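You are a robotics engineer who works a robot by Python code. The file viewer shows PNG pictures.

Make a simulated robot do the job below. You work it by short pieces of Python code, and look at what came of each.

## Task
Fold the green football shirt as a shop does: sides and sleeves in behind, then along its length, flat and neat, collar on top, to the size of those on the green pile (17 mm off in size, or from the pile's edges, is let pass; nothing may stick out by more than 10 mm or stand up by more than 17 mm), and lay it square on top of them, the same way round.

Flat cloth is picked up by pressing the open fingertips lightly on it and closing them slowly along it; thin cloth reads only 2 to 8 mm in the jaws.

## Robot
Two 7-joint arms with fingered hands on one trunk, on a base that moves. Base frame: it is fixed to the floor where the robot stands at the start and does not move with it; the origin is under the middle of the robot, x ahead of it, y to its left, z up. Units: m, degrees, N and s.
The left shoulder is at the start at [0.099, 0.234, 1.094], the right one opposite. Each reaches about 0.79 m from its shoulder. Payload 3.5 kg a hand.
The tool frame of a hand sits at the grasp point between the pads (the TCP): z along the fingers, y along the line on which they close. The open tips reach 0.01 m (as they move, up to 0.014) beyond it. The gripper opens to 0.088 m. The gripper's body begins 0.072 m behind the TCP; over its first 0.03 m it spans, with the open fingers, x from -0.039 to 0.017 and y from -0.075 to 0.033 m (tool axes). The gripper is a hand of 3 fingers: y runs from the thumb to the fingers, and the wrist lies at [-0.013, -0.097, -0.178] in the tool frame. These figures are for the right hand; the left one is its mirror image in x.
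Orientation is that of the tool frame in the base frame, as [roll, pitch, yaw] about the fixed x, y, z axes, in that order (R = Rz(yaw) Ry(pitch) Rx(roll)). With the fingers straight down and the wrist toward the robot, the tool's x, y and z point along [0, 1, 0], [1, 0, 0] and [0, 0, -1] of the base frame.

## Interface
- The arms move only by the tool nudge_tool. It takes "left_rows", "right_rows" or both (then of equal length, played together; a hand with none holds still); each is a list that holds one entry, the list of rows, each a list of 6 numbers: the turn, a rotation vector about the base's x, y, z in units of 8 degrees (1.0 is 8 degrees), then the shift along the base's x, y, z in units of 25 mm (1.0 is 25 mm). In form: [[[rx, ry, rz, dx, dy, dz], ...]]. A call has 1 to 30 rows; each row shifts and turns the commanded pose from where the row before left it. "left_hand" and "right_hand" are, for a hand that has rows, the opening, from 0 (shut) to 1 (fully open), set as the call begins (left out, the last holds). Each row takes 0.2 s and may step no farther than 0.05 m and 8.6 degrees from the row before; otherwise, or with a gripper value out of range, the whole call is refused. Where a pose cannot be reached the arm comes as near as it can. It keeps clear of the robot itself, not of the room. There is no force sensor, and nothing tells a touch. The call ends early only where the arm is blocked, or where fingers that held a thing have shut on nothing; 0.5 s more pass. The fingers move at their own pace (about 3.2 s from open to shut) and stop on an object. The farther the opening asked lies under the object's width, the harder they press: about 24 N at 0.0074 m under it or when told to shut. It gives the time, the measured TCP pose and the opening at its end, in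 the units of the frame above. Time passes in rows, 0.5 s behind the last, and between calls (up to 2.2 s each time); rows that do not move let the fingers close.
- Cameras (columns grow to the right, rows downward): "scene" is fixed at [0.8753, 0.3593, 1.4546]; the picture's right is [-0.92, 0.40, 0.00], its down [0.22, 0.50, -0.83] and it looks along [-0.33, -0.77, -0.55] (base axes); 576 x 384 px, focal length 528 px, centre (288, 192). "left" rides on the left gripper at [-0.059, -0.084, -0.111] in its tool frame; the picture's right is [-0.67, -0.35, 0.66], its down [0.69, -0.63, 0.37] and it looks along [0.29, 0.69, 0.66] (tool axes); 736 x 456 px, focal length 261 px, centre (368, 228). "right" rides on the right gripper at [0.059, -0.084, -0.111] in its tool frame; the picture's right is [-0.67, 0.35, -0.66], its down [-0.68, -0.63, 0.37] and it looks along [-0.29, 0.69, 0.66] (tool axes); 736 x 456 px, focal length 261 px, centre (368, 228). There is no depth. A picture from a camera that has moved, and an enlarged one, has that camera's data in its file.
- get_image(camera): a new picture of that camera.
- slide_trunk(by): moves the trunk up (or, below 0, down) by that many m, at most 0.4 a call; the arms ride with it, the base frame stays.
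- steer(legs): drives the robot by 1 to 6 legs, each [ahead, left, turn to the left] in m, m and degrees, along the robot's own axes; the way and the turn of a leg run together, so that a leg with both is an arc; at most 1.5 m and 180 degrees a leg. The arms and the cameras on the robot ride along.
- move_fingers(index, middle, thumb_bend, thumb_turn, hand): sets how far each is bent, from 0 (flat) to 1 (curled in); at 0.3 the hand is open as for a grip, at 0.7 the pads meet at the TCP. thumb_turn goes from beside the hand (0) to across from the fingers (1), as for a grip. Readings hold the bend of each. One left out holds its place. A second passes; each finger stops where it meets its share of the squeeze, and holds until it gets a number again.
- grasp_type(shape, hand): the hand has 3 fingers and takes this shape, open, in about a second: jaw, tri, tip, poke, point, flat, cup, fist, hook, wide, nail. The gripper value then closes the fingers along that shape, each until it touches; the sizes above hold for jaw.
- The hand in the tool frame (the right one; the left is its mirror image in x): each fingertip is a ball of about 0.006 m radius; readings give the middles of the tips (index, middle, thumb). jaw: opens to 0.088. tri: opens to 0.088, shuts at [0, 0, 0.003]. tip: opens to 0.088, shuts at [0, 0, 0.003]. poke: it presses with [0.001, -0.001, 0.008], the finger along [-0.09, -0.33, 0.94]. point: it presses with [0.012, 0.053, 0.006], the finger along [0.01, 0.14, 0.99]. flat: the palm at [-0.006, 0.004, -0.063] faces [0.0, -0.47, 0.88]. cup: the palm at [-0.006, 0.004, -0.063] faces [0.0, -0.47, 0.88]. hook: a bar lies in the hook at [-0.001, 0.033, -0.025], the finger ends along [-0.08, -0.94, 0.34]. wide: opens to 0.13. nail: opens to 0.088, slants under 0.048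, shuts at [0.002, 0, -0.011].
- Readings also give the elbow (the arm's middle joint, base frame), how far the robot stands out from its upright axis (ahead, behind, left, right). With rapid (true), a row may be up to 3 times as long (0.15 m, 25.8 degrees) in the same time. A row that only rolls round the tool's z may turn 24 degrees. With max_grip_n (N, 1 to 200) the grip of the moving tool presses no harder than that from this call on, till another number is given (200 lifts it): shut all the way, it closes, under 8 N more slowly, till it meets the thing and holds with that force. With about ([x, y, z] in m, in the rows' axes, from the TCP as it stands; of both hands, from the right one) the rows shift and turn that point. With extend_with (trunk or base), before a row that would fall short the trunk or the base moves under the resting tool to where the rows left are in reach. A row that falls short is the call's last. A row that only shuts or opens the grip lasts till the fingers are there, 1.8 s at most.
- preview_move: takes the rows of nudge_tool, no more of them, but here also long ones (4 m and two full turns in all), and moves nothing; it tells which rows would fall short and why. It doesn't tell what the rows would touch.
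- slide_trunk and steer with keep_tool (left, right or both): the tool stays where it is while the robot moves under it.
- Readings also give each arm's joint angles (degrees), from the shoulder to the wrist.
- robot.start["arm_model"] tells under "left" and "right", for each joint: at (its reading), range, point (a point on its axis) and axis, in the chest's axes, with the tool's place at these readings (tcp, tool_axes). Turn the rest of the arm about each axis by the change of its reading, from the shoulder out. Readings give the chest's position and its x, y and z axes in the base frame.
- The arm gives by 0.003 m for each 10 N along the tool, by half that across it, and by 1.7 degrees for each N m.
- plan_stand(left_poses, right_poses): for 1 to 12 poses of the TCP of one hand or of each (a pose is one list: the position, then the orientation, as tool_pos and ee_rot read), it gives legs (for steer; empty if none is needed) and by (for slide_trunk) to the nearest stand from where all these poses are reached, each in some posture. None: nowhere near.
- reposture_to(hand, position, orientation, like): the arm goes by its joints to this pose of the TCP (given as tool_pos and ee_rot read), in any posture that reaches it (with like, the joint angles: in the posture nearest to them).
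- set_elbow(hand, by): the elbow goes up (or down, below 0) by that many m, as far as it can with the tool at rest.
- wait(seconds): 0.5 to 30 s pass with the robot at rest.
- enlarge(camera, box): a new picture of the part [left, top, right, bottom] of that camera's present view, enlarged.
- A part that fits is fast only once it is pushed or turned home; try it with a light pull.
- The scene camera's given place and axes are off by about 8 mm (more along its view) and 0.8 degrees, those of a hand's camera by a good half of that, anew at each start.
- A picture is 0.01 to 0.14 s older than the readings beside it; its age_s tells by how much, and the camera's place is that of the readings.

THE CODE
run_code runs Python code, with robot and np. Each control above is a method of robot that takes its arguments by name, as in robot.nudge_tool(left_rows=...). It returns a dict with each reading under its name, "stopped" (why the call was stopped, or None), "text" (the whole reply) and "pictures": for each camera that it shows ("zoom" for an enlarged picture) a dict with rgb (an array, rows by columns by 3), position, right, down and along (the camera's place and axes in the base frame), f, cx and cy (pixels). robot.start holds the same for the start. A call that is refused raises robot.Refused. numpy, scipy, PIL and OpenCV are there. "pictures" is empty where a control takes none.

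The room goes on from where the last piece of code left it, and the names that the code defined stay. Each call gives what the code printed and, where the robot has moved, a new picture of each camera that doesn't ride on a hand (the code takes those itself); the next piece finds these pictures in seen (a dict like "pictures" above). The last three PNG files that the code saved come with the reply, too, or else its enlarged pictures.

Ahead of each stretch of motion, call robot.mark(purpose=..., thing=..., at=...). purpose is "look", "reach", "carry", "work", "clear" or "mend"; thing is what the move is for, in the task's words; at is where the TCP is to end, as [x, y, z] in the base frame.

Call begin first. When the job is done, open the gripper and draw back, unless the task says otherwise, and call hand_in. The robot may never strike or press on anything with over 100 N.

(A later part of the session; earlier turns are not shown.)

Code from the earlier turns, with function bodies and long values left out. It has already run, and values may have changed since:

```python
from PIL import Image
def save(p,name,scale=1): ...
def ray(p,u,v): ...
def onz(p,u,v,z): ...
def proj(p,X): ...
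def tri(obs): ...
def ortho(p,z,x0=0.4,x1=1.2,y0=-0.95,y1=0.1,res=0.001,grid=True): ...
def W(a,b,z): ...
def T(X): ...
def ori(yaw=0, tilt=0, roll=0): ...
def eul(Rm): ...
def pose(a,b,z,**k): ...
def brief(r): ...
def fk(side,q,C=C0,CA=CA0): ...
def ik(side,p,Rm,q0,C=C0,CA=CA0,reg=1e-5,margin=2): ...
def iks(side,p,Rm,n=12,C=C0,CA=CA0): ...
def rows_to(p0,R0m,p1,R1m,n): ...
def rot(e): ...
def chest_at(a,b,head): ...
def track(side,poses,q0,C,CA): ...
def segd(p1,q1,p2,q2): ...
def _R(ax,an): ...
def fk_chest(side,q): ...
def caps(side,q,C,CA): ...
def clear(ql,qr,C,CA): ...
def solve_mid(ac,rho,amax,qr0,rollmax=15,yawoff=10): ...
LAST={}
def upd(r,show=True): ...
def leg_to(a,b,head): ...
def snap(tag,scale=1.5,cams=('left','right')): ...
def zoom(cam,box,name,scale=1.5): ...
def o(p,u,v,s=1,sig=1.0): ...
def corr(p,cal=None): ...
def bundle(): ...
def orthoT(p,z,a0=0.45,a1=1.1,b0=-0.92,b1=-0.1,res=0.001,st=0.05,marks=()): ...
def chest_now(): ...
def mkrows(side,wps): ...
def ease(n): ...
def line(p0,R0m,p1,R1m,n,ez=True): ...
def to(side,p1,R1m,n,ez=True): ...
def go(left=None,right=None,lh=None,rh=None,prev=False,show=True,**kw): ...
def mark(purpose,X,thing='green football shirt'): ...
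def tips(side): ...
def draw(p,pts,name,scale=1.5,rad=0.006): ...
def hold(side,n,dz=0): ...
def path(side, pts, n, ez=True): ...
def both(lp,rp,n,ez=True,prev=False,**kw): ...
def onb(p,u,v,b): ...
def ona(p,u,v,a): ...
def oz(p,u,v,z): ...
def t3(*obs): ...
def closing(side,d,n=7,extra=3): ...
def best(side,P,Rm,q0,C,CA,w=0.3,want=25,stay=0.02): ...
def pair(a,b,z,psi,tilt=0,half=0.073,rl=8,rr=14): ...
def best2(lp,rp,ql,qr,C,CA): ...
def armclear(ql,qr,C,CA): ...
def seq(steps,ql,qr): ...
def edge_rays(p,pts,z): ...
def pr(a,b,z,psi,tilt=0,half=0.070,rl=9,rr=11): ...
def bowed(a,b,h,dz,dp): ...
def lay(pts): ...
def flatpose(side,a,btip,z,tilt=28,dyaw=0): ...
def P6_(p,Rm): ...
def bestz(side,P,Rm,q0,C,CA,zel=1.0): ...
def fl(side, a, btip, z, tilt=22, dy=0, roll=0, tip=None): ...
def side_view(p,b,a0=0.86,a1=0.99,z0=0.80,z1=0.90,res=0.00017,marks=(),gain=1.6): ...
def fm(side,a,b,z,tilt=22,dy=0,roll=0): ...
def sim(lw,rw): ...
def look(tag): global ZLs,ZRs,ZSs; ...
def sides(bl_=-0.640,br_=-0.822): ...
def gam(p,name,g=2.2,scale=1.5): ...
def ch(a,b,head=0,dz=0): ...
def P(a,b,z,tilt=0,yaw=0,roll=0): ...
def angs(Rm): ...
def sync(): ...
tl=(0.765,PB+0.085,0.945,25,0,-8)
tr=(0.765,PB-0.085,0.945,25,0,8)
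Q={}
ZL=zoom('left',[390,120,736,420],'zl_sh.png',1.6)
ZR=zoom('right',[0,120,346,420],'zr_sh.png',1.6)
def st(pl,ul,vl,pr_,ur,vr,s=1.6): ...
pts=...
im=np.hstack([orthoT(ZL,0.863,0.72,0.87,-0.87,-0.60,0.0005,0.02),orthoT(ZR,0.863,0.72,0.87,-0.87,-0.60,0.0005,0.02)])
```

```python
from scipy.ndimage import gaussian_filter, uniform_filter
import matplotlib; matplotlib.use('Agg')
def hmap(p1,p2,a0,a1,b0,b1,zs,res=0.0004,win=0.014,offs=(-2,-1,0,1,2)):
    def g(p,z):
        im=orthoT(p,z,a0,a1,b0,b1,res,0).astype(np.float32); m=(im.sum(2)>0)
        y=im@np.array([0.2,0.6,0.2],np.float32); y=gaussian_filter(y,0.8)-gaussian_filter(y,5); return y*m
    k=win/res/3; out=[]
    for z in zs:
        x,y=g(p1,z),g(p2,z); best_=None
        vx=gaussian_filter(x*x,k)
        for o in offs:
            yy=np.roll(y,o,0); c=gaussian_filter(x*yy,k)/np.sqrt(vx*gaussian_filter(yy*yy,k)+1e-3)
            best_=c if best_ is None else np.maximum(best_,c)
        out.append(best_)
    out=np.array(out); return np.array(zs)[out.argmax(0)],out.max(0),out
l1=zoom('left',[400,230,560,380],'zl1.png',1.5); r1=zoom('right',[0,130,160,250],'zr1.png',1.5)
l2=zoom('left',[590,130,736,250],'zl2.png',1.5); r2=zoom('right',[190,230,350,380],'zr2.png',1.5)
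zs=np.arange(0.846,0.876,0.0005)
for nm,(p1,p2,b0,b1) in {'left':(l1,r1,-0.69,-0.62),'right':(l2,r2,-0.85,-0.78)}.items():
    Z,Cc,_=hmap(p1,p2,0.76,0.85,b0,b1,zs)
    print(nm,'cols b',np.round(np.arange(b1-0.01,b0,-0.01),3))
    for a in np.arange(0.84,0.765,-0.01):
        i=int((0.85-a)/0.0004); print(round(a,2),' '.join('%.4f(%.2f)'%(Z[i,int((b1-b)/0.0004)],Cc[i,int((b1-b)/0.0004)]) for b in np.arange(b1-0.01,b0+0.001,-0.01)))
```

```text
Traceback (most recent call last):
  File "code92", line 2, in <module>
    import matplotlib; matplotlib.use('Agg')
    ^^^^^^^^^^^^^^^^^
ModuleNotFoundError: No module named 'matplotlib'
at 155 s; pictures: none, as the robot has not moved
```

```python
def hmap(p1,p2,a0,a1,b0,b1,zs,res=0.0004,win=0.014,offs=(-2,-1,0,1,2)):
    def g(p,z):
        im=orthoT(p,z,a0,a1,b0,b1,res,0).astype(np.float32); m=(im.sum(2)>0)
        y=im@np.array([0.2,0.6,0.2],np.float32); y=gaussian_filter(y,0.8)-gaussian_filter(y,5); return y*m
    k=win/res/3; out=[]
    for z in zs:
        x,y=g(p1,z),g(p2,z); best_=None
        vx=gaussian_filter(x*x,k)
        for o in offs:
            yy=np.roll(y,o,0); c=gaussian_filter(x*yy,k)/np.sqrt(vx*gaussian_filter(yy*yy,k)+1e-3)
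            best_=c if best_ is None else np.maximum(best_,c)
        out.append(best_)
    out=np.array(out); return np.array(zs)[out.argmax(0)],out.max(0),out
l1=zoom('left',[400,230,560,380],'zl1.png',1.5); r1=zoom('right',[0,130,160,250],'zr1.png',1.5)
l2=zoom('left',[590,130,736,250],'zl2.png',1.5); r2=zoom('right',[190,230,350,380],'zr2.png',1.5)
zs=np.arange(0.846,0.876,0.0005)
for nm,(p1,p2,b0,b1) in {'left':(l1,r1,-0.69,-0.62),'right':(l2,r2,-0.85,-0.78)}.items():
    Z,Cc,_=hmap(p1,p2,0.76,0.85,b0,b1,zs)
    print(nm,'cols b',np.round(np.arange(b1-0.01,b0,-0.01),3))
    for a in np.arange(0.84,0.765,-0.01):
        i=int((0.85-a)/0.0004); print(round(a,2),' '.join('%.4f(%.2f)'%(Z[i,int((b1-b)/0.0004)],Cc[i,int((b1-b)/0.0004)]) for b in np.arange(b1-0.01,b0+0.001,-0.01)))
```

```text
left cols b [-0.63 -0.64 -0.65 -0.66 -0.67 -0.68]
0.84 0.8665(0.98) 0.8665(0.82) 0.8610(0.46) 0.8605(0.90) 0.8570(0.81) 0.8565(0.79)
0.83 0.8660(0.98) 0.8665(0.70) 0.8645(0.22) 0.8645(0.54) 0.8570(0.64) 0.8565(0.65)
0.82 0.8655(0.94) 0.8660(0.55) 0.8640(0.41) 0.8480(0.31) 0.8570(0.69) 0.8570(0.76)
0.81 0.8640(0.84) 0.8655(0.36) 0.8630(0.30) 0.8470(0.37) 0.8570(0.74) 0.8565(0.73)
0.8 0.8620(0.70) 0.8615(0.33) 0.8540(0.32) 0.8580(0.41) 0.8570(0.74) 0.8555(0.70)
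0.79 0.8605(0.44) 0.8600(0.25) 0.8705(0.27) 0.8575(0.30) 0.8565(0.65) 0.8550(0.74)
0.78 0.8460(0.43) 0.8460(0.46) 0.8625(0.38) 0.8595(0.38) 0.8555(0.69) 0.8540(0.69)
0.77 0.8470(0.52) 0.8475(0.43) 0.8655(0.47) 0.8600(0.66) 0.8550(0.47) 0.8545(0.73)
right cols b [-0.79 -0.8  -0.81 -0.82 -0.83 -0.84]
0.84 0.8690(0.48) 0.8600(0.51) 0.8615(0.36) 0.8640(0.22) 0.8510(0.47) 0.8505(0.71)
0.83 0.8580(0.65) 0.8595(0.33) 0.8640(0.17) 0.8505(0.26) 0.8505(0.32) 0.8480(0.68)
0.82 0.8575(0.53) 0.8485(0.26) 0.8645(0.46) 0.8550(0.32) 0.8730(0.24) 0.8460(0.49)
0.81 0.8570(0.42) 0.8625(0.25) 0.8635(0.50) 0.8495(0.25) 0.8725(0.28) 0.8610(0.29)
0.8 0.8565(0.52) 0.8670(0.28) 0.8625(0.40) 0.8505(0.73) 0.8490(0.24) 0.8635(0.43)
0.79 0.8565(0.41) 0.8555(0.55) 0.8560(0.83) 0.8520(0.89) 0.8500(0.25) 0.8655(0.40)
0.78 0.8560(0.63) 0.8560(0.72) 0.8565(0.88) 0.8480(0.28) 0.8510(0.27) 0.8500(0.37)
0.77 0.8550(0.66) 0.8550(0.44) 0.8540(0.34) 0.8645(0.28) 0.8710(0.28) 0.8710(0.14)
at 159 s; pictures: zr1.png, zl2.png, zr2.png
```

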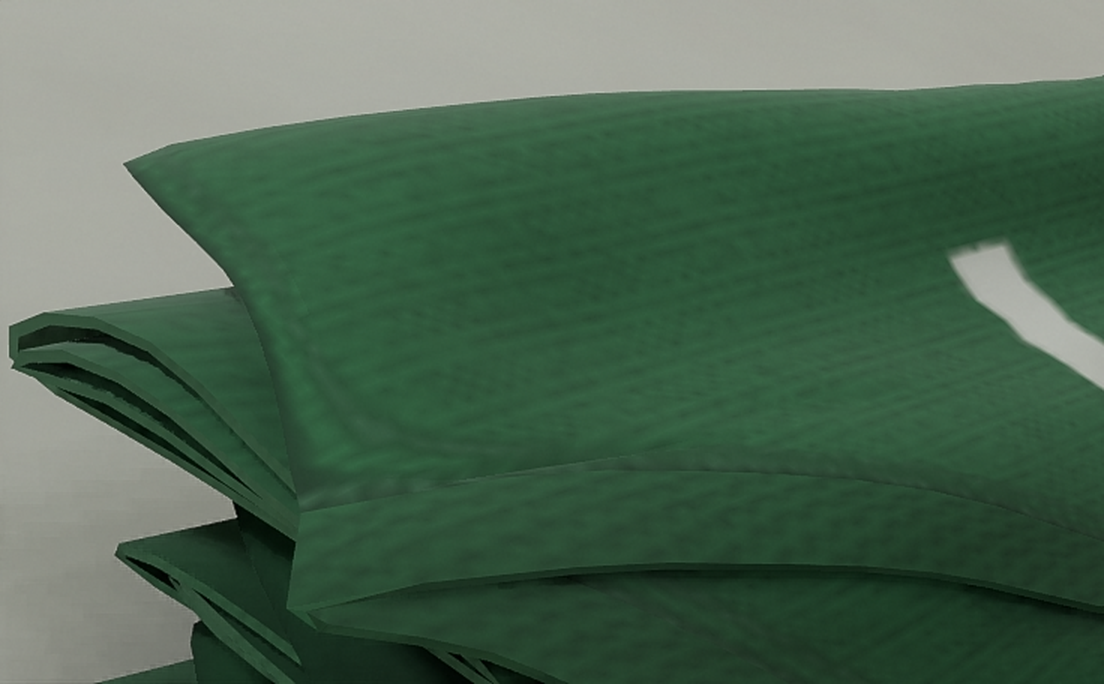

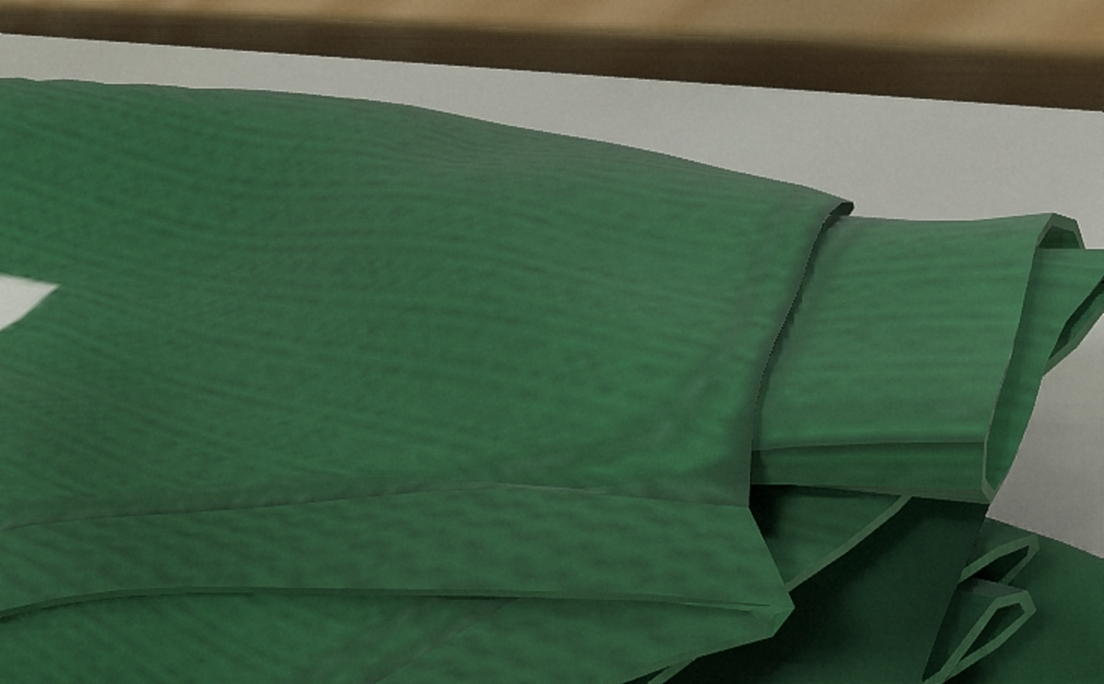

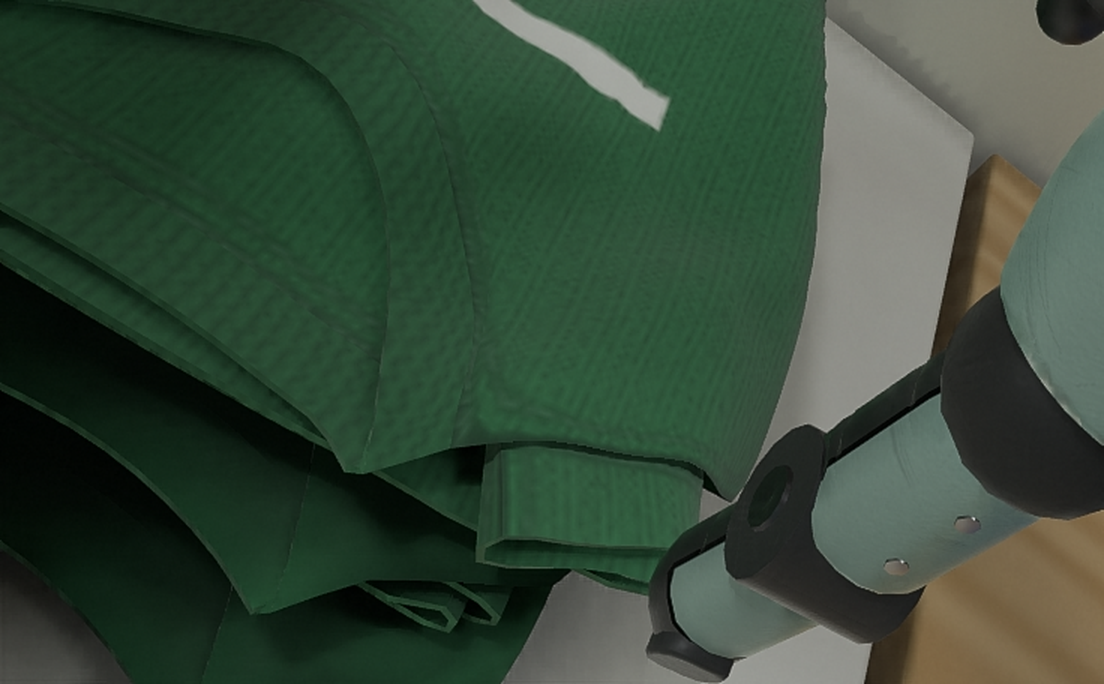

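```python
pl=(0.808,-0.652); prr=(0.815,-0.803)
mark('mend',W(*prr,0.866))
both([(0.80,pl[1],0.905,8,0,-8),(pl[0],pl[1],0.882,0,0,-8)],[(0.805,-0.807,0.903,8,0,8),(prr[0],prr[1],0.879,0,0,8)],9,lh=0.5,rh=0.5)
for s in ['left','right']: print(s,[np.round(T(t),4) for t in tips(s)],LAST[s+'_elbow'])
S=snap('sh2',1.5)
```

```text
t 161.5 stopped None base [0.3066, -0.6906, 6.7]
  left tcp(abz) [ 0.8075 -0.652   0.8818] [-179.8, 8.1, 96.5] w 0.0432 q [79.1, 46.3, -59.4, 104.5, 74.4, -93.6, 104.2]
     tips [[-0.0055, 0.0275, 0.0031], [0.0098, 0.0276, 0.0033], [0.0001, -0.0284, 0.0012]] bend [0.5, 0.5, 0.5, 1.0]
  right tcp(abz) [ 0.8154 -0.8029  0.8792] [179.9, -8.1, 96.6] w 0.0435 q [75.5, 47.0, -55.4, 103.8, 73.3, -93.3, 99.9]
     tips [[0.0051, 0.0276, 0.0036], [-0.0089, 0.0281, 0.0029], [0.0003, -0.0277, 0.0017]] bend [0.5, 0.5, 0.5, 1.0]
   left measured - commanded (mm) [-0.5 -0.  -0.2] deg [-0.1  0.2 -0. ]
   right measured - commanded (mm) [0.4 0.1 0.2] deg [ 0.1 -0.1  0.1]
left [array([ 0.835 , -0.6579,  0.8794]), array([ 0.8351, -0.6428,  0.8771]), array([ 0.7791, -0.6521,  0.8807])] [0.629, -0.283, 1.029]
right [array([ 0.843 , -0.7973,  0.8764]), array([ 0.8435, -0.8112,  0.8751]), array([ 0.7877, -0.8024,  0.8775])] [0.705, -1.021, 1.016]
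at 161 s; pictures: scene, left_sh2.png, right_sh2.png
```

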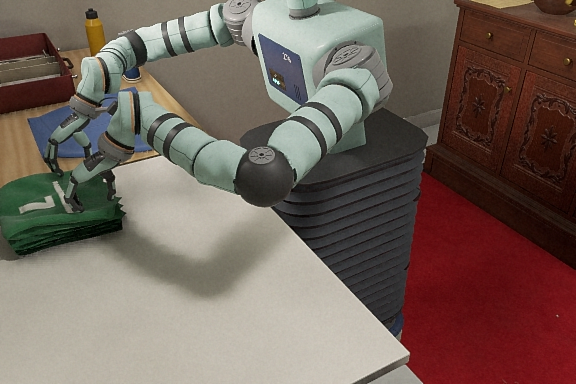

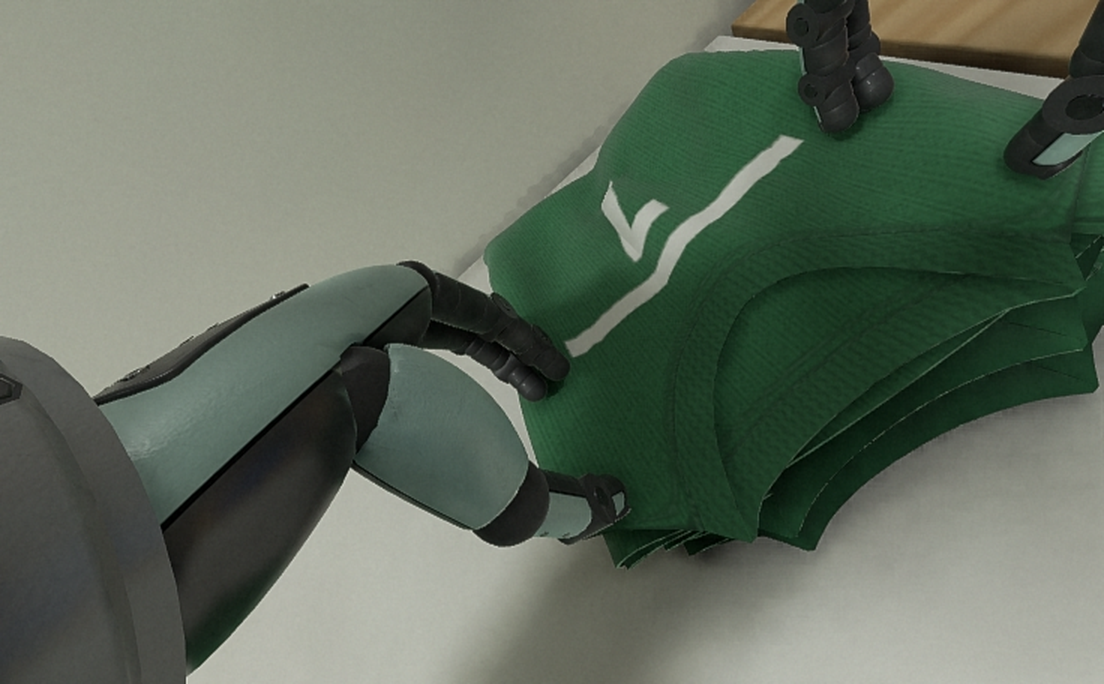

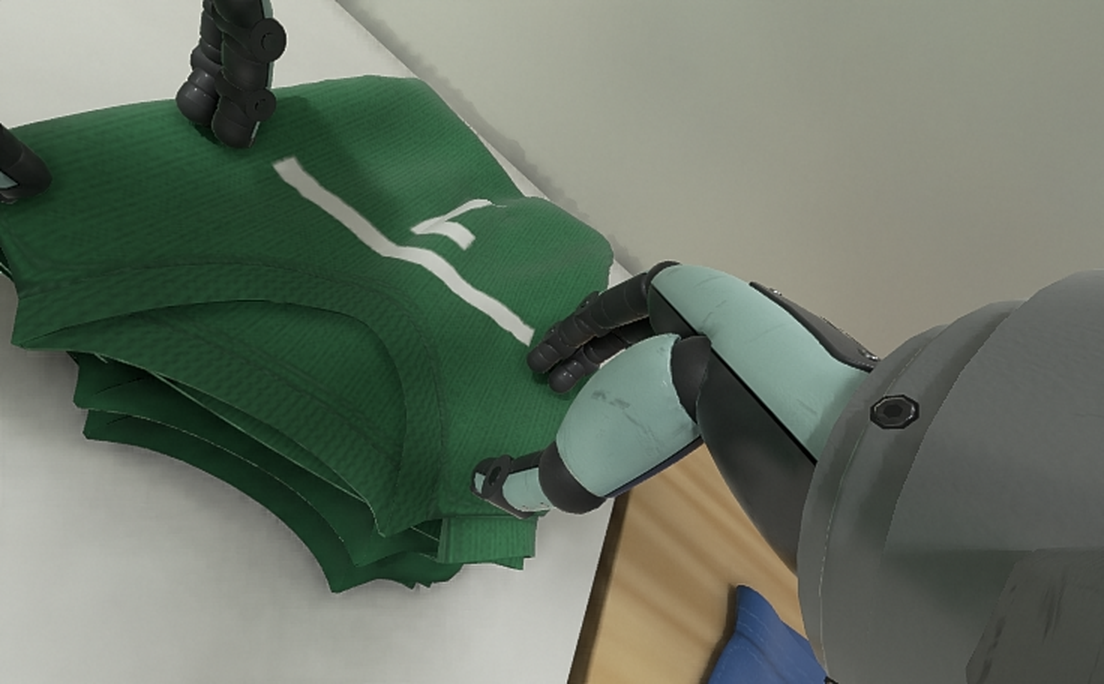

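```python
both([(pl[0],pl[1],0.862,6,0,-8)],[(prr[0],prr[1],0.861,6,0,8)],4,show=False)
for s in ['left','right']: print(s,[np.round(T(t),4) for t in tips(s)])
za=zoom('left',[330,200,560,400],'za.png',1.3)
r=go(left=hold('left',10),right=hold('right',10),lh=0,rh=0)
S=snap('sh3',1.5)
```

```text
left [array([ 0.8348, -0.6577,  0.863 ]), array([ 0.8351, -0.6425,  0.8606]), array([ 0.7783, -0.6525,  0.8567])]
right [array([ 0.8427, -0.7978,  0.8612]), array([ 0.8433, -0.8117,  0.86  ]), array([ 0.7875, -0.8028,  0.8567])]
t 168.1 stopped None base [0.3066, -0.6906, 6.7]
  left tcp(abz) [ 0.8073 -0.6517  0.8628] [173.8, 8.0, 95.6] w 0.0 q [75.0, 46.2, -60.8, 107.9, 62.6, -91.0, 106.7]
     tips [[-0.0059, 0.001, 0.0027], [0.0092, 0.0022, 0.0041], [0.0004, -0.0102, 0.0038]] bend [0.7, 0.71, 0.69, 1.0]
  right tcp(abz) [ 0.815  -0.8028  0.8612] [174.0, -8.2, 97.4] w 0.0 q [71.4, 46.9, -56.4, 107.0, 62.1, -90.0, 101.8]
     tips [[0.0047, -0.0013, 0.0023], [-0.0091, -0.0004, 0.0037], [-0.0012, -0.0056, 0.0024]] bend [0.71, 0.72, 0.71, 1.0]
   left measured - commanded (mm) [-0.7  0.3  0.8] deg [-0.  -0.1 -0. ]
   right measured - commanded (mm) [-0.   0.2  0.2] deg [0.2 0.1 0.1]
at 169 s; pictures: scene, za.png, left_sh3.png, right_sh3.png
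```

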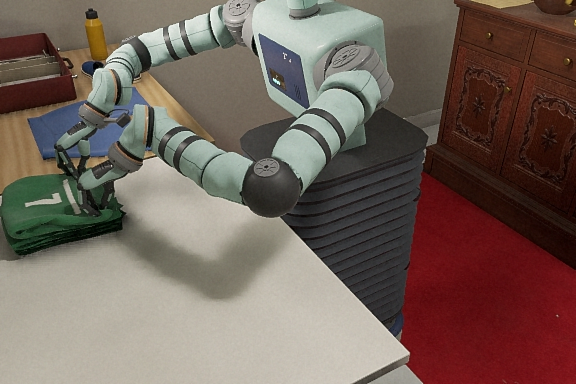

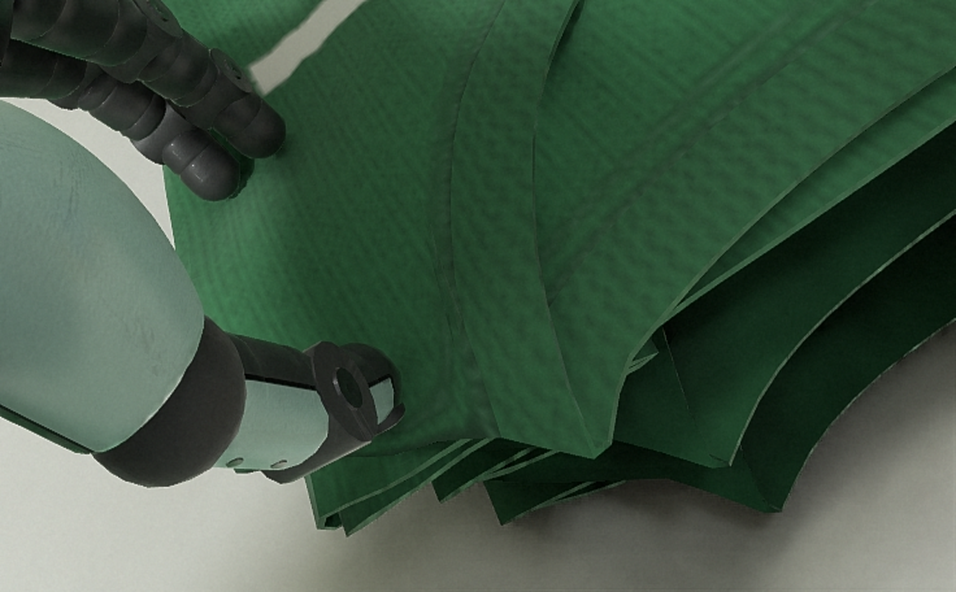

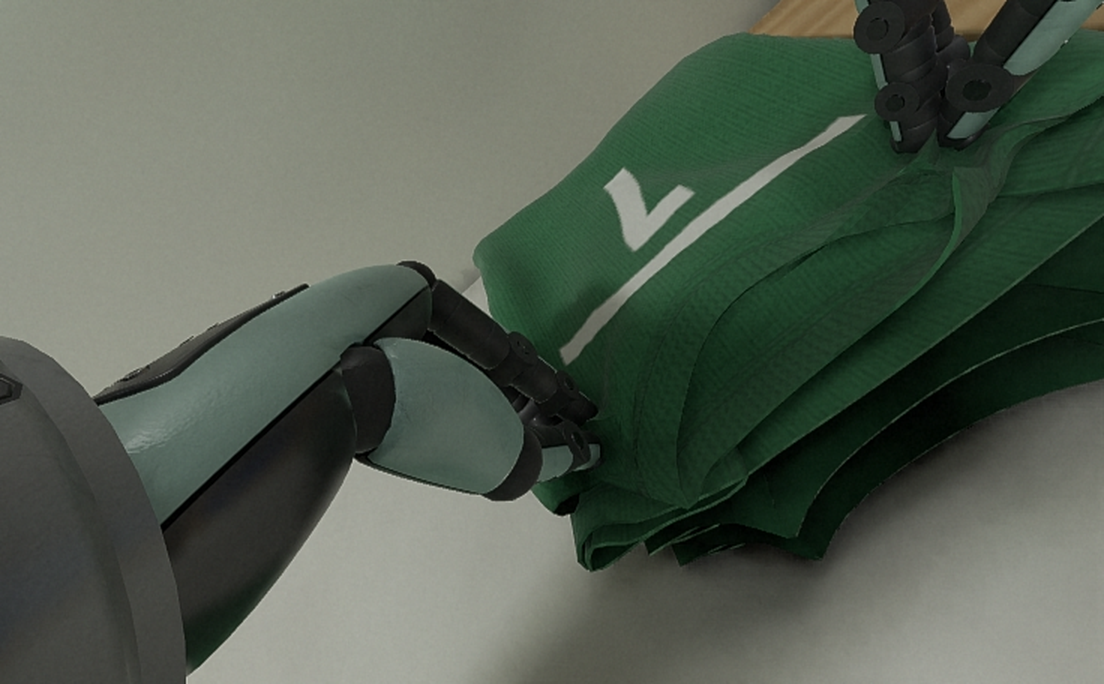

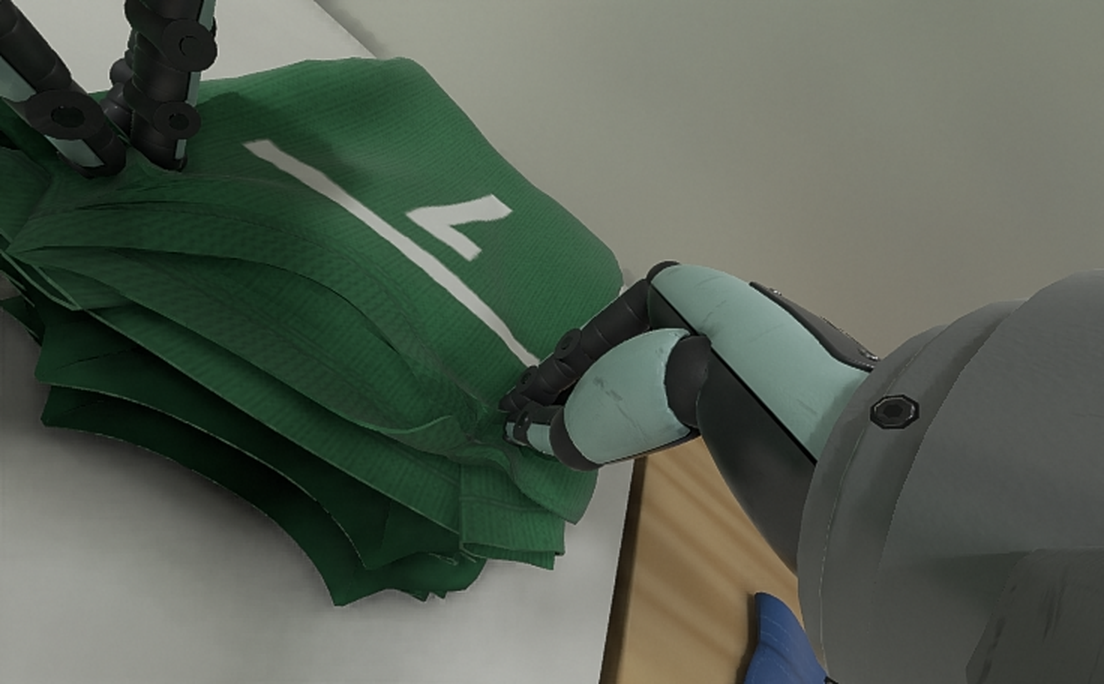

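```python
mark('mend',W(0.825,-0.803,0.985))
both([(0.808,pl[1],0.90,8,0,-8),(0.825,pl[1]+0.003,0.985,15,0,-8)],[(0.813,prr[1],0.90,8,0,8),(0.825,prr[1]-0.003,0.985,15,0,8)],10)
S=snap('sh4',1.5)
ZS=zoom('scene',[0,90,240,280],'zs_sh4.png',1.8)
```

```text
t 171.5 stopped None base [0.3066, -0.6906, 6.7]
  left tcp(abz) [ 0.8243 -0.6491  0.9853] [164.9, 7.9, 94.5] w 0.0 q [85.5, 50.4, -55.3, 111.1, 70.2, -97.9, 107.7]
     tips [[-0.0066, 0.0017, 0.0033], [0.0101, 0.0024, 0.0035], [0.0004, -0.0102, 0.0038]] bend [0.7, 0.71, 0.69, 1.0]
  right tcp(abz) [ 0.8255 -0.8057  0.9856] [164.9, -7.7, 98.5] w 0.0 q [82.0, 51.5, -51.3, 112.0, 70.1, -98.5, 104.6]
     tips [[0.0047, -0.0013, 0.0023], [-0.0091, -0.0004, 0.0037], [-0.0012, -0.0056, 0.0024]] bend [0.71, 0.72, 0.71, 1.0]
   left measured - commanded (mm) [-0.7 -0.1  0.3] deg [-0.2  0.   0.1]
   right measured - commanded (mm) [0.5 0.3 0.6] deg [-0.   0.  -0.1]
at 173 s; pictures: scene, left_sh4.png, right_sh4.png, zs_sh4.png
```

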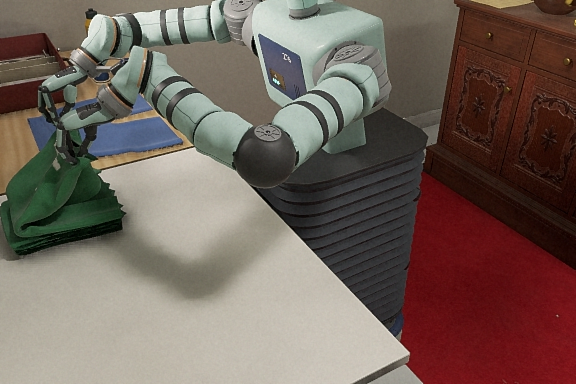

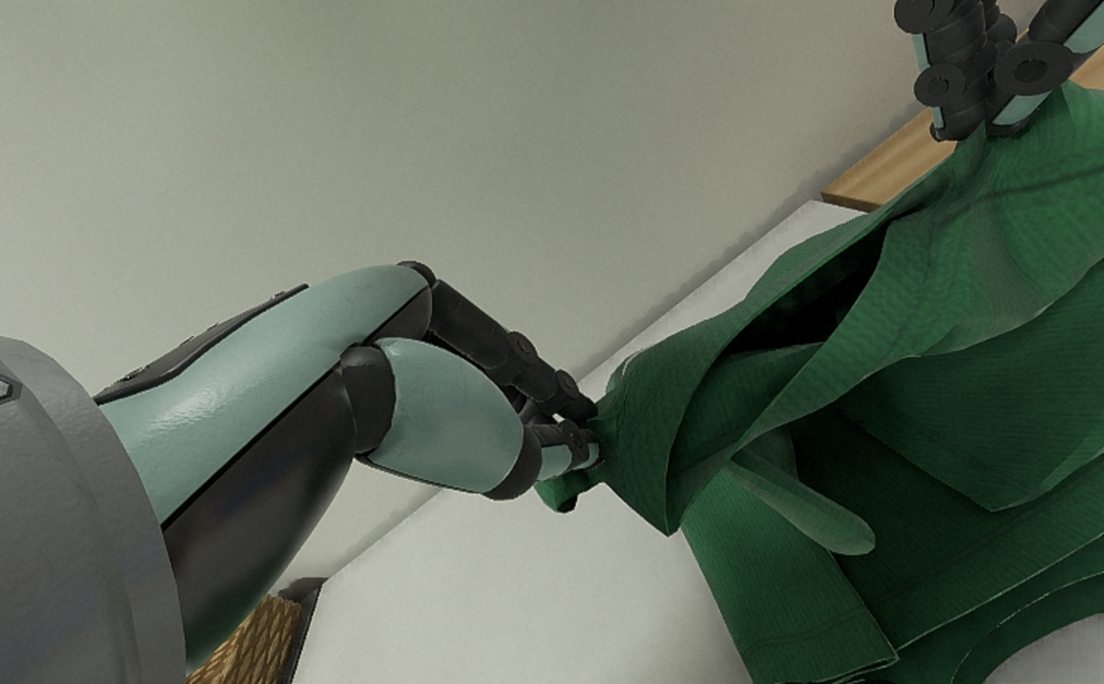

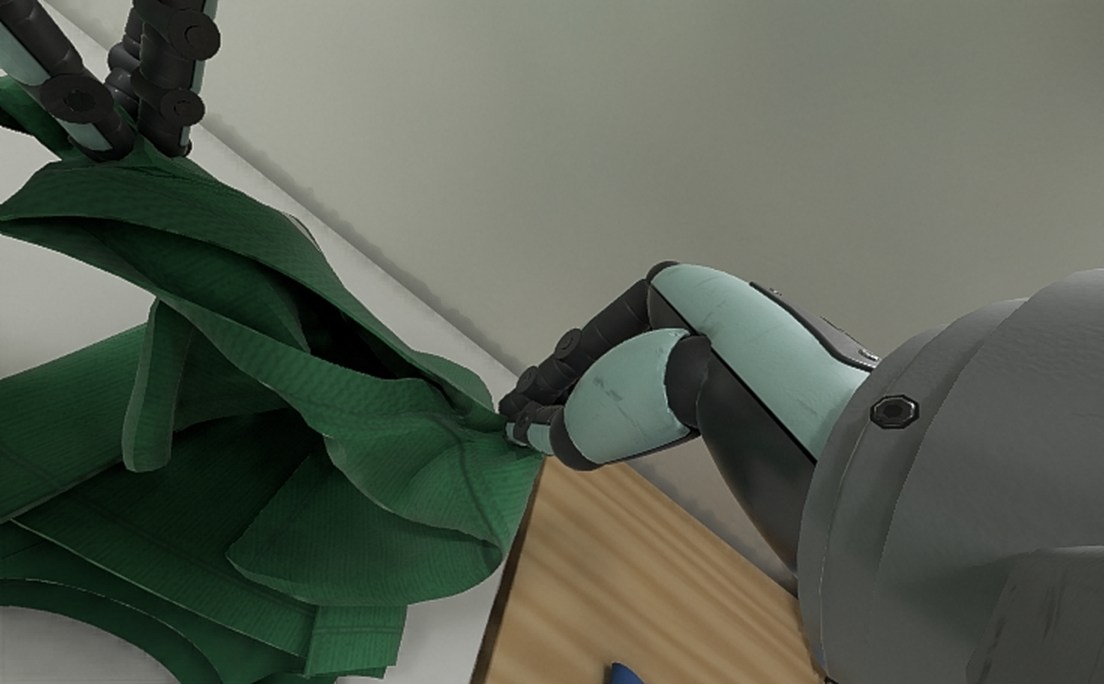

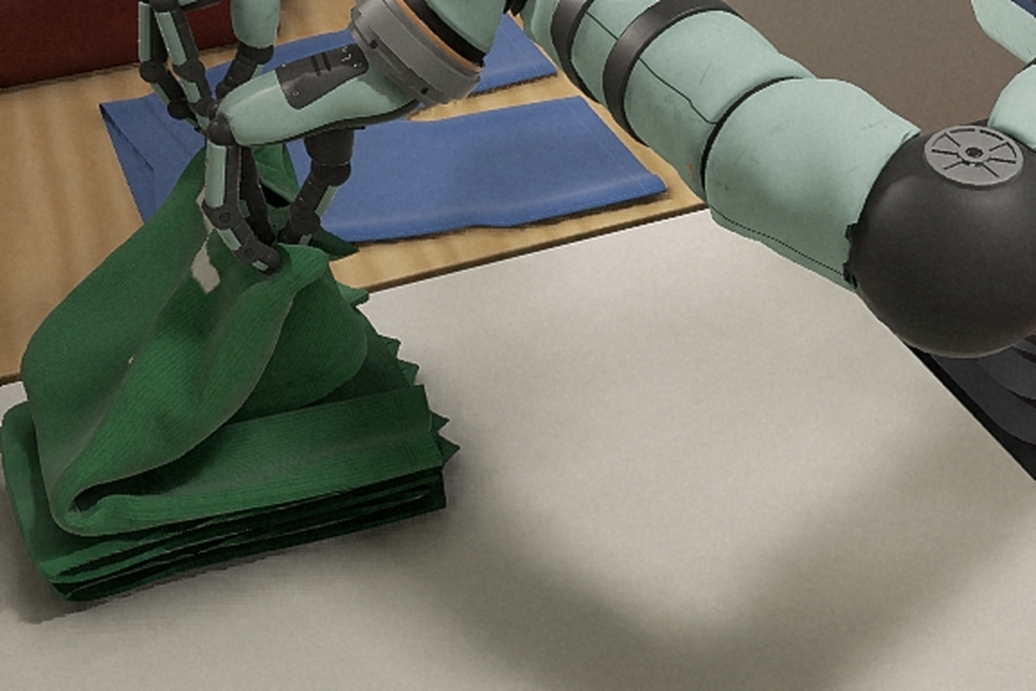

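```python
bL,bR=pl[1]+0.003,prr[1]-0.003
lw=[(0.84,bL,1.10,22,0,-8),(0.815,bL,1.20,30,0,-8),(0.785,bL,1.265,36,0,-8)]
rw=[(0.84,bR,1.10,22,0,8),(0.815,bR,1.20,30,0,8),(0.785,bR,1.265,36,0,8)]
sim(lw,rw)
both(lw,rw,18,prev=True)
```

```text
left 0.0 [97, 51, -51, 106, 77, -102, 103] elbow [ 0.601 -0.356  1.124]
   left 0.0 [106, 53, -48, 106, 82, -108, 105] elbow [ 0.593 -0.36   1.174]
   left 0.0 [114, 54, -46, 108, 86, -112, 106] elbow [ 0.582 -0.363  1.208]
   right 0.0 [93, 52, -47, 107, 77, -102, 101] elbow [ 0.596 -1.092  1.112]
   right 0.0 [103, 55, -44, 108, 82, -108, 102] elbow [ 0.589 -1.088  1.163]
   right 0.0 [110, 56, -42, 109, 86, -113, 104] elbow [ 0.58  -1.086  1.197]
every row is in reach
left fingertips at the last pose, as now bent (base frame): [[0.856, -0.562, 1.264], [0.857, -0.546, 1.262], [0.847, -0.557, 1.257]]
right fingertips at the last pose, as now bent (base frame): [[0.871, -0.707, 1.264], [0.875, -0.721, 1.262], [0.868, -0.713, 1.26]]
at 175 s; pictures: scene
```

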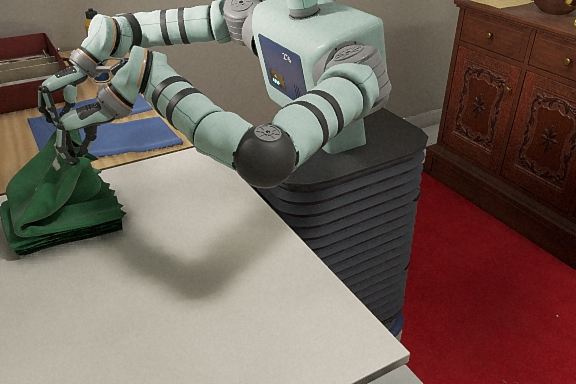

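```python
mark('mend',W(*rw[-1][:3]))
both(lw,rw,18)
S=snap('hang',1.5)
ZS=zoom('scene',[0,0,300,280],'zs_hang.png',1.8)
```

```text
t 179.5 stopped None base [0.3066, -0.6906, 6.7]
  left tcp(abz) [ 0.7849 -0.649   1.2646] [143.8, 6.7, 91.5] w 0.0 q [112.9, 54.7, -45.1, 108.3, 86.0, -112.7, 106.7]
     tips [[-0.0066, 0.0017, 0.0033], [0.0101, 0.0024, 0.0035], [-0.0004, -0.0091, 0.0033]] bend [0.7, 0.71, 0.69, 1.0]
  right tcp(abz) [ 0.7855 -0.8059  1.2654] [143.8, -6.4, 101.4] w 0.0 q [110.1, 55.9, -41.6, 109.2, 86.1, -113.4, 104.4]
     tips [[0.0043, -0.0013, 0.0018], [-0.0091, -0.0004, 0.0037], [-0.0016, -0.006, 0.0022]] bend [0.72, 0.72, 0.71, 1.0]
   left measured - commanded (mm) [-0.1 -0.  -0.4] deg [-0.2  0.1 -0.3]
   right measured - commanded (mm) [0.5 0.1 0.4] deg [-0.1  0.1  0.2]
at 181 s; pictures: scene, left_hang.png, right_hang.png, zs_hang.png
```

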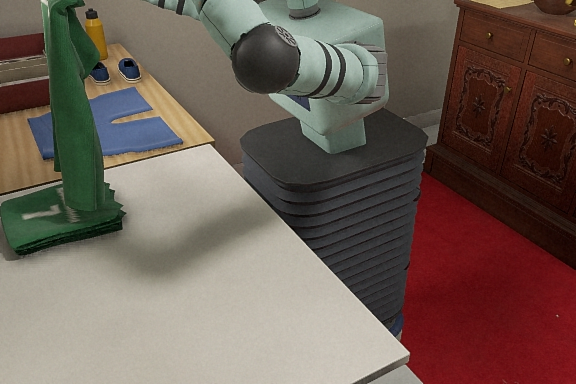

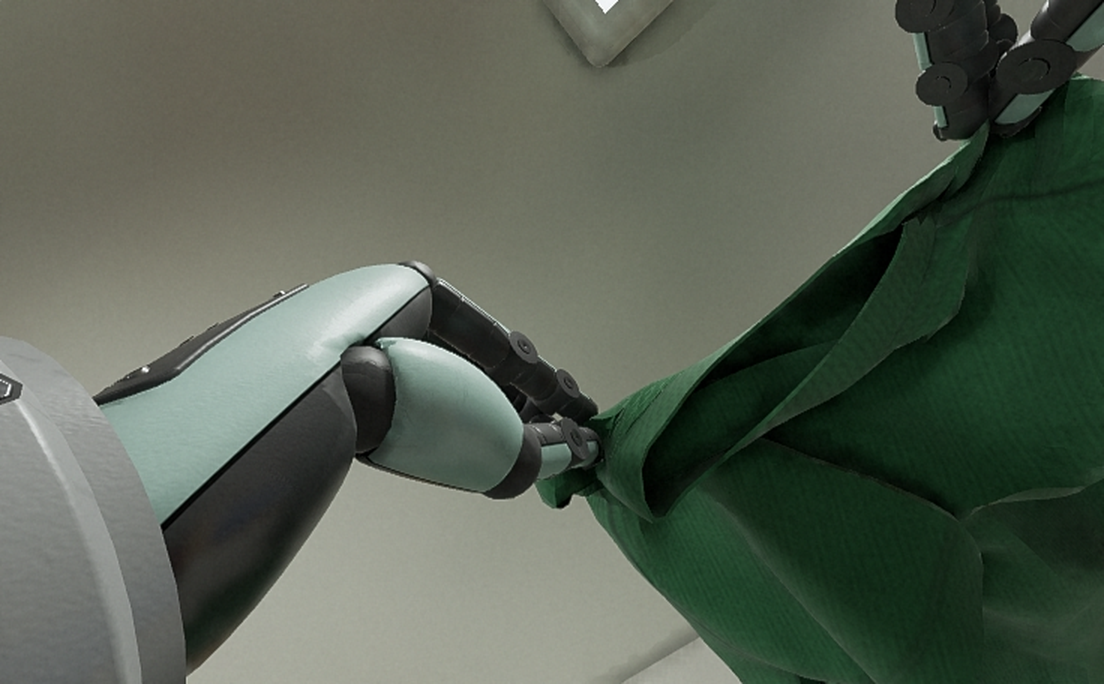

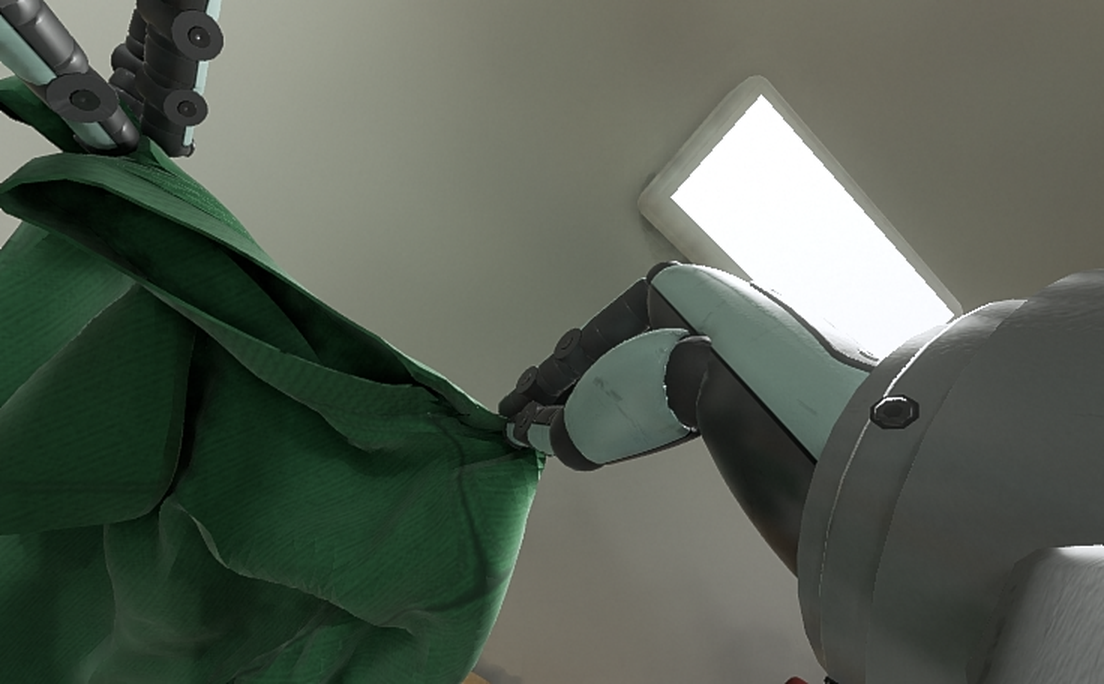

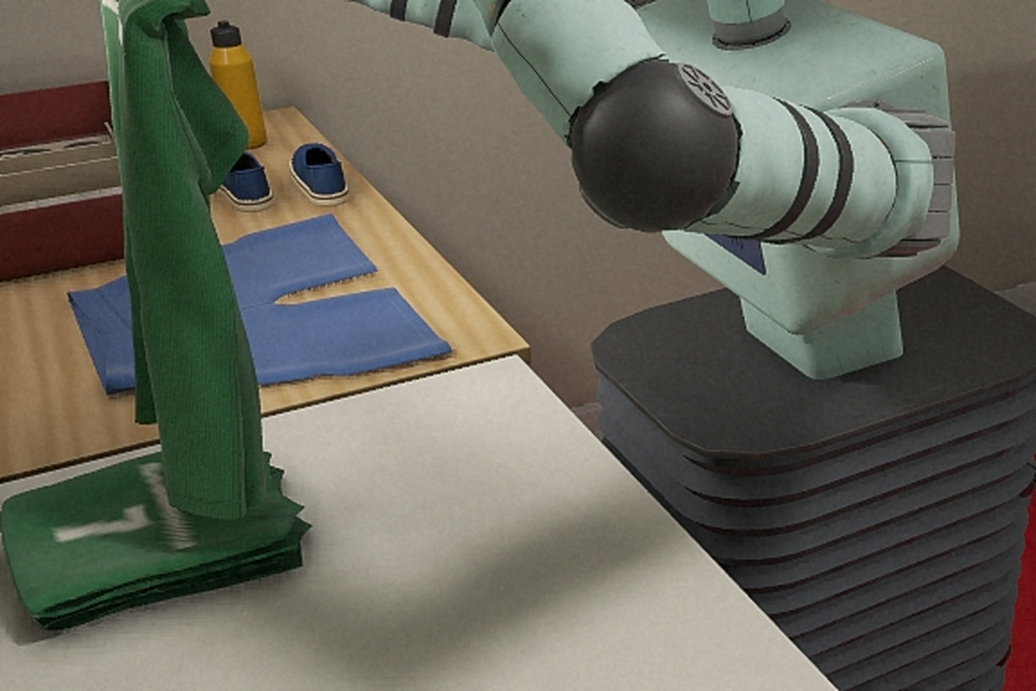

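```python
sc=robot.get_image(camera='scene')['pictures']['scene']; sc['cam']='scene'
print('sideboard foot',oz(sc,428,172,0),oz(sc,575,262,0))
leg=leg_to(-0.01,-0.37,0); print(leg)
mark('mend',W(0.55,-0.455,1.265))
r=upd(robot.steer(legs=[leg])); sync(); print(T(np.r_[LAST['robot x, y, heading'][:2],0]))
ZS=zoom('scene',[100,0,500,384],'zs_hang2.png',1.8)
```

```text
sideboard foot [-0.9586 -1.4653  0.    ] [-0.9883 -0.6063  0.    ]
[-0.235838369801331, 0.3512811574343951, -0.20000000000000018]
t 185.9 stopped None base [0.0369, -0.3728, 6.3]
  left tcp(abz) [ 0.5502 -0.3069  1.2648] [143.7, 6.4, 91.3] w 0.0 q [112.9, 54.7, -45.2, 108.4, 85.8, -112.8, 106.6]
     tips [[-0.0066, 0.0017, 0.0033], [0.0101, 0.0024, 0.0035], [-0.0004, -0.0091, 0.0033]] bend [0.7, 0.71, 0.69, 1.0]
  right tcp(abz) [ 0.5505 -0.4638  1.2649] [143.8, -6.4, 101.0] w 0.0 q [110.1, 55.9, -41.6, 109.2, 86.1, -113.4, 104.4]
     tips [[0.0043, -0.0013, 0.0018], [-0.0091, -0.0004, 0.0037], [-0.0016, -0.006, 0.0022]] bend [0.72, 0.72, 0.71, 1.0]
{'left': array([36. , -0.5, -7.9]), 'right': array([35.9, -0.2,  7.9])} {'left': array([ 0.5502, -0.3069,  1.2648]), 'right': array([ 0.5505, -0.4638,  1.2649])}
[-0.0055 -0.3746  0.    ]
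at 186 s; pictures: scene, zs_hang2.png
```

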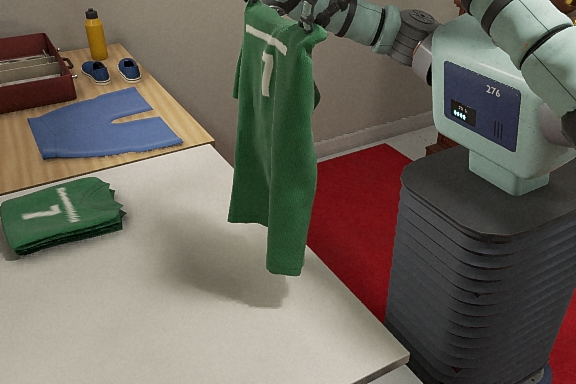

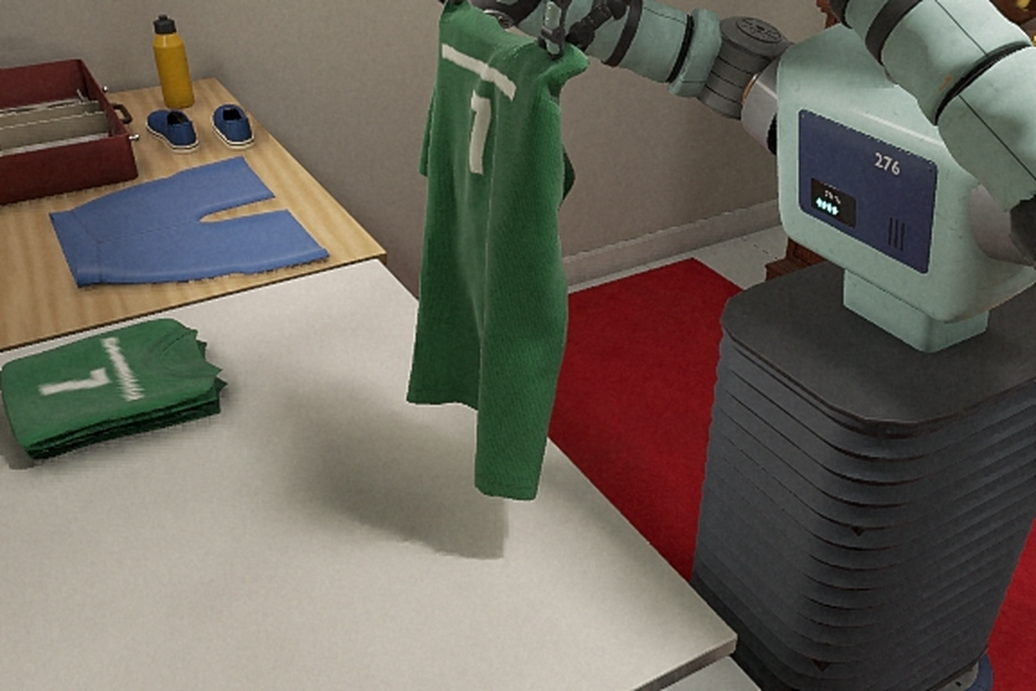

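```python
bL,bR=-0.305,-0.464
pts=[(0.45,1.235,24),(0.432,1.12,14),(0.455,0.99,8),(0.55,0.90,8),(0.70,0.872,5)]
lw=[(a,bL,z,t,0,-8) for a,z,t in pts]; rw=[(a,bR,z,t,0,8) for a,z,t in pts]
sim(lw,rw)
both(lw,rw,30,prev=True)
```

```text
left 0.0 [126, 63, -54, 120, 114, -120, 126] elbow [0.306 0.003 1.26 ]
   left 0.0 [117, 64, -59, 132, 112, -116, 135] elbow [0.32  0.015 1.224]
   left 0.0 [99, 59, -65, 135, 92, -109, 135] elbow [0.348 0.019 1.139]
   left 0.0 [87, 53, -71, 116, 68, -90, 117] elbow [0.357 0.01  1.072]
   left 0.0 [89, 38, -69, 70, 70, -67, 82] elbow [ 0.385 -0.065  1.052]
   right 0.0 [123, 66, -50, 121, 115, -121, 123] elbow [ 0.3   -0.768  1.248]
   right 0.0 [113, 67, -54, 134, 113, -116, 132] elbow [ 0.31  -0.783  1.211]
   right 0.0 [94, 63, -61, 137, 91, -109, 131] elbow [ 0.333 -0.788  1.127]
   right 0.0 [82, 55, -66, 117, 67, -90, 112] elbow [ 0.342 -0.775  1.06 ]
   right 0.0 [86, 39, -65, 71, 69, -68, 78] elbow [ 0.377 -0.696  1.044]
every row is in reach
left fingertips at the last pose, as now bent (base frame): [[0.732, -0.23, 0.87], [0.73, -0.214, 0.867], [0.72, -0.225, 0.868]]
right fingertips at the last pose, as now bent (base frame): [[0.744, -0.376, 0.871], [0.748, -0.391, 0.868], [0.741, -0.384, 0.87]]
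at 188 s; pictures: scene
```

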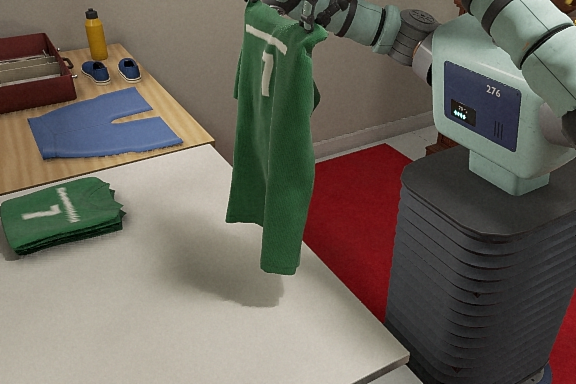

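```python
mark('mend',W(*rw[-1][:3]))
both(lw,rw,30)
S=snap('drag',1.5)
ZS=zoom('scene',[100,130,460,370],'zs_drag.png',1.8)
```

```text
t 195.0 stopped None base [0.0369, -0.3728, 6.3]
  left tcp(abz) [ 0.6987 -0.3049  0.8725] [175.0, 7.9, 95.7] w 0.0 q [84.3, 36.3, -61.1, 71.6, 66.3, -72.1, 80.3]
     tips [[-0.0066, 0.0017, 0.0033], [0.0101, 0.0024, 0.0035], [-0.0004, -0.0091, 0.0033]] bend [0.7, 0.71, 0.69, 1.0]
  right tcp(abz) [ 0.6989 -0.4631  0.8717] [174.9, -8.1, 97.5] w 0.0 q [82.0, 37.4, -57.8, 72.3, 66.1, -72.1, 77.0]
     tips [[0.0052, -0.0006, 0.0025], [-0.0091, -0.0004, 0.0037], [-0.0024, -0.0057, 0.0017]] bend [0.72, 0.72, 0.71, 1.0]
   left measured - commanded (mm) [-1.3  0.1  0.5] deg [ 0.1  0.1 -0.1]
   right measured - commanded (mm) [-1.1  0.9 -0.3] deg [ 0.1 -0.   0.3]
at 196 s; pictures: scene, left_drag.png, right_drag.png, zs_drag.png
```

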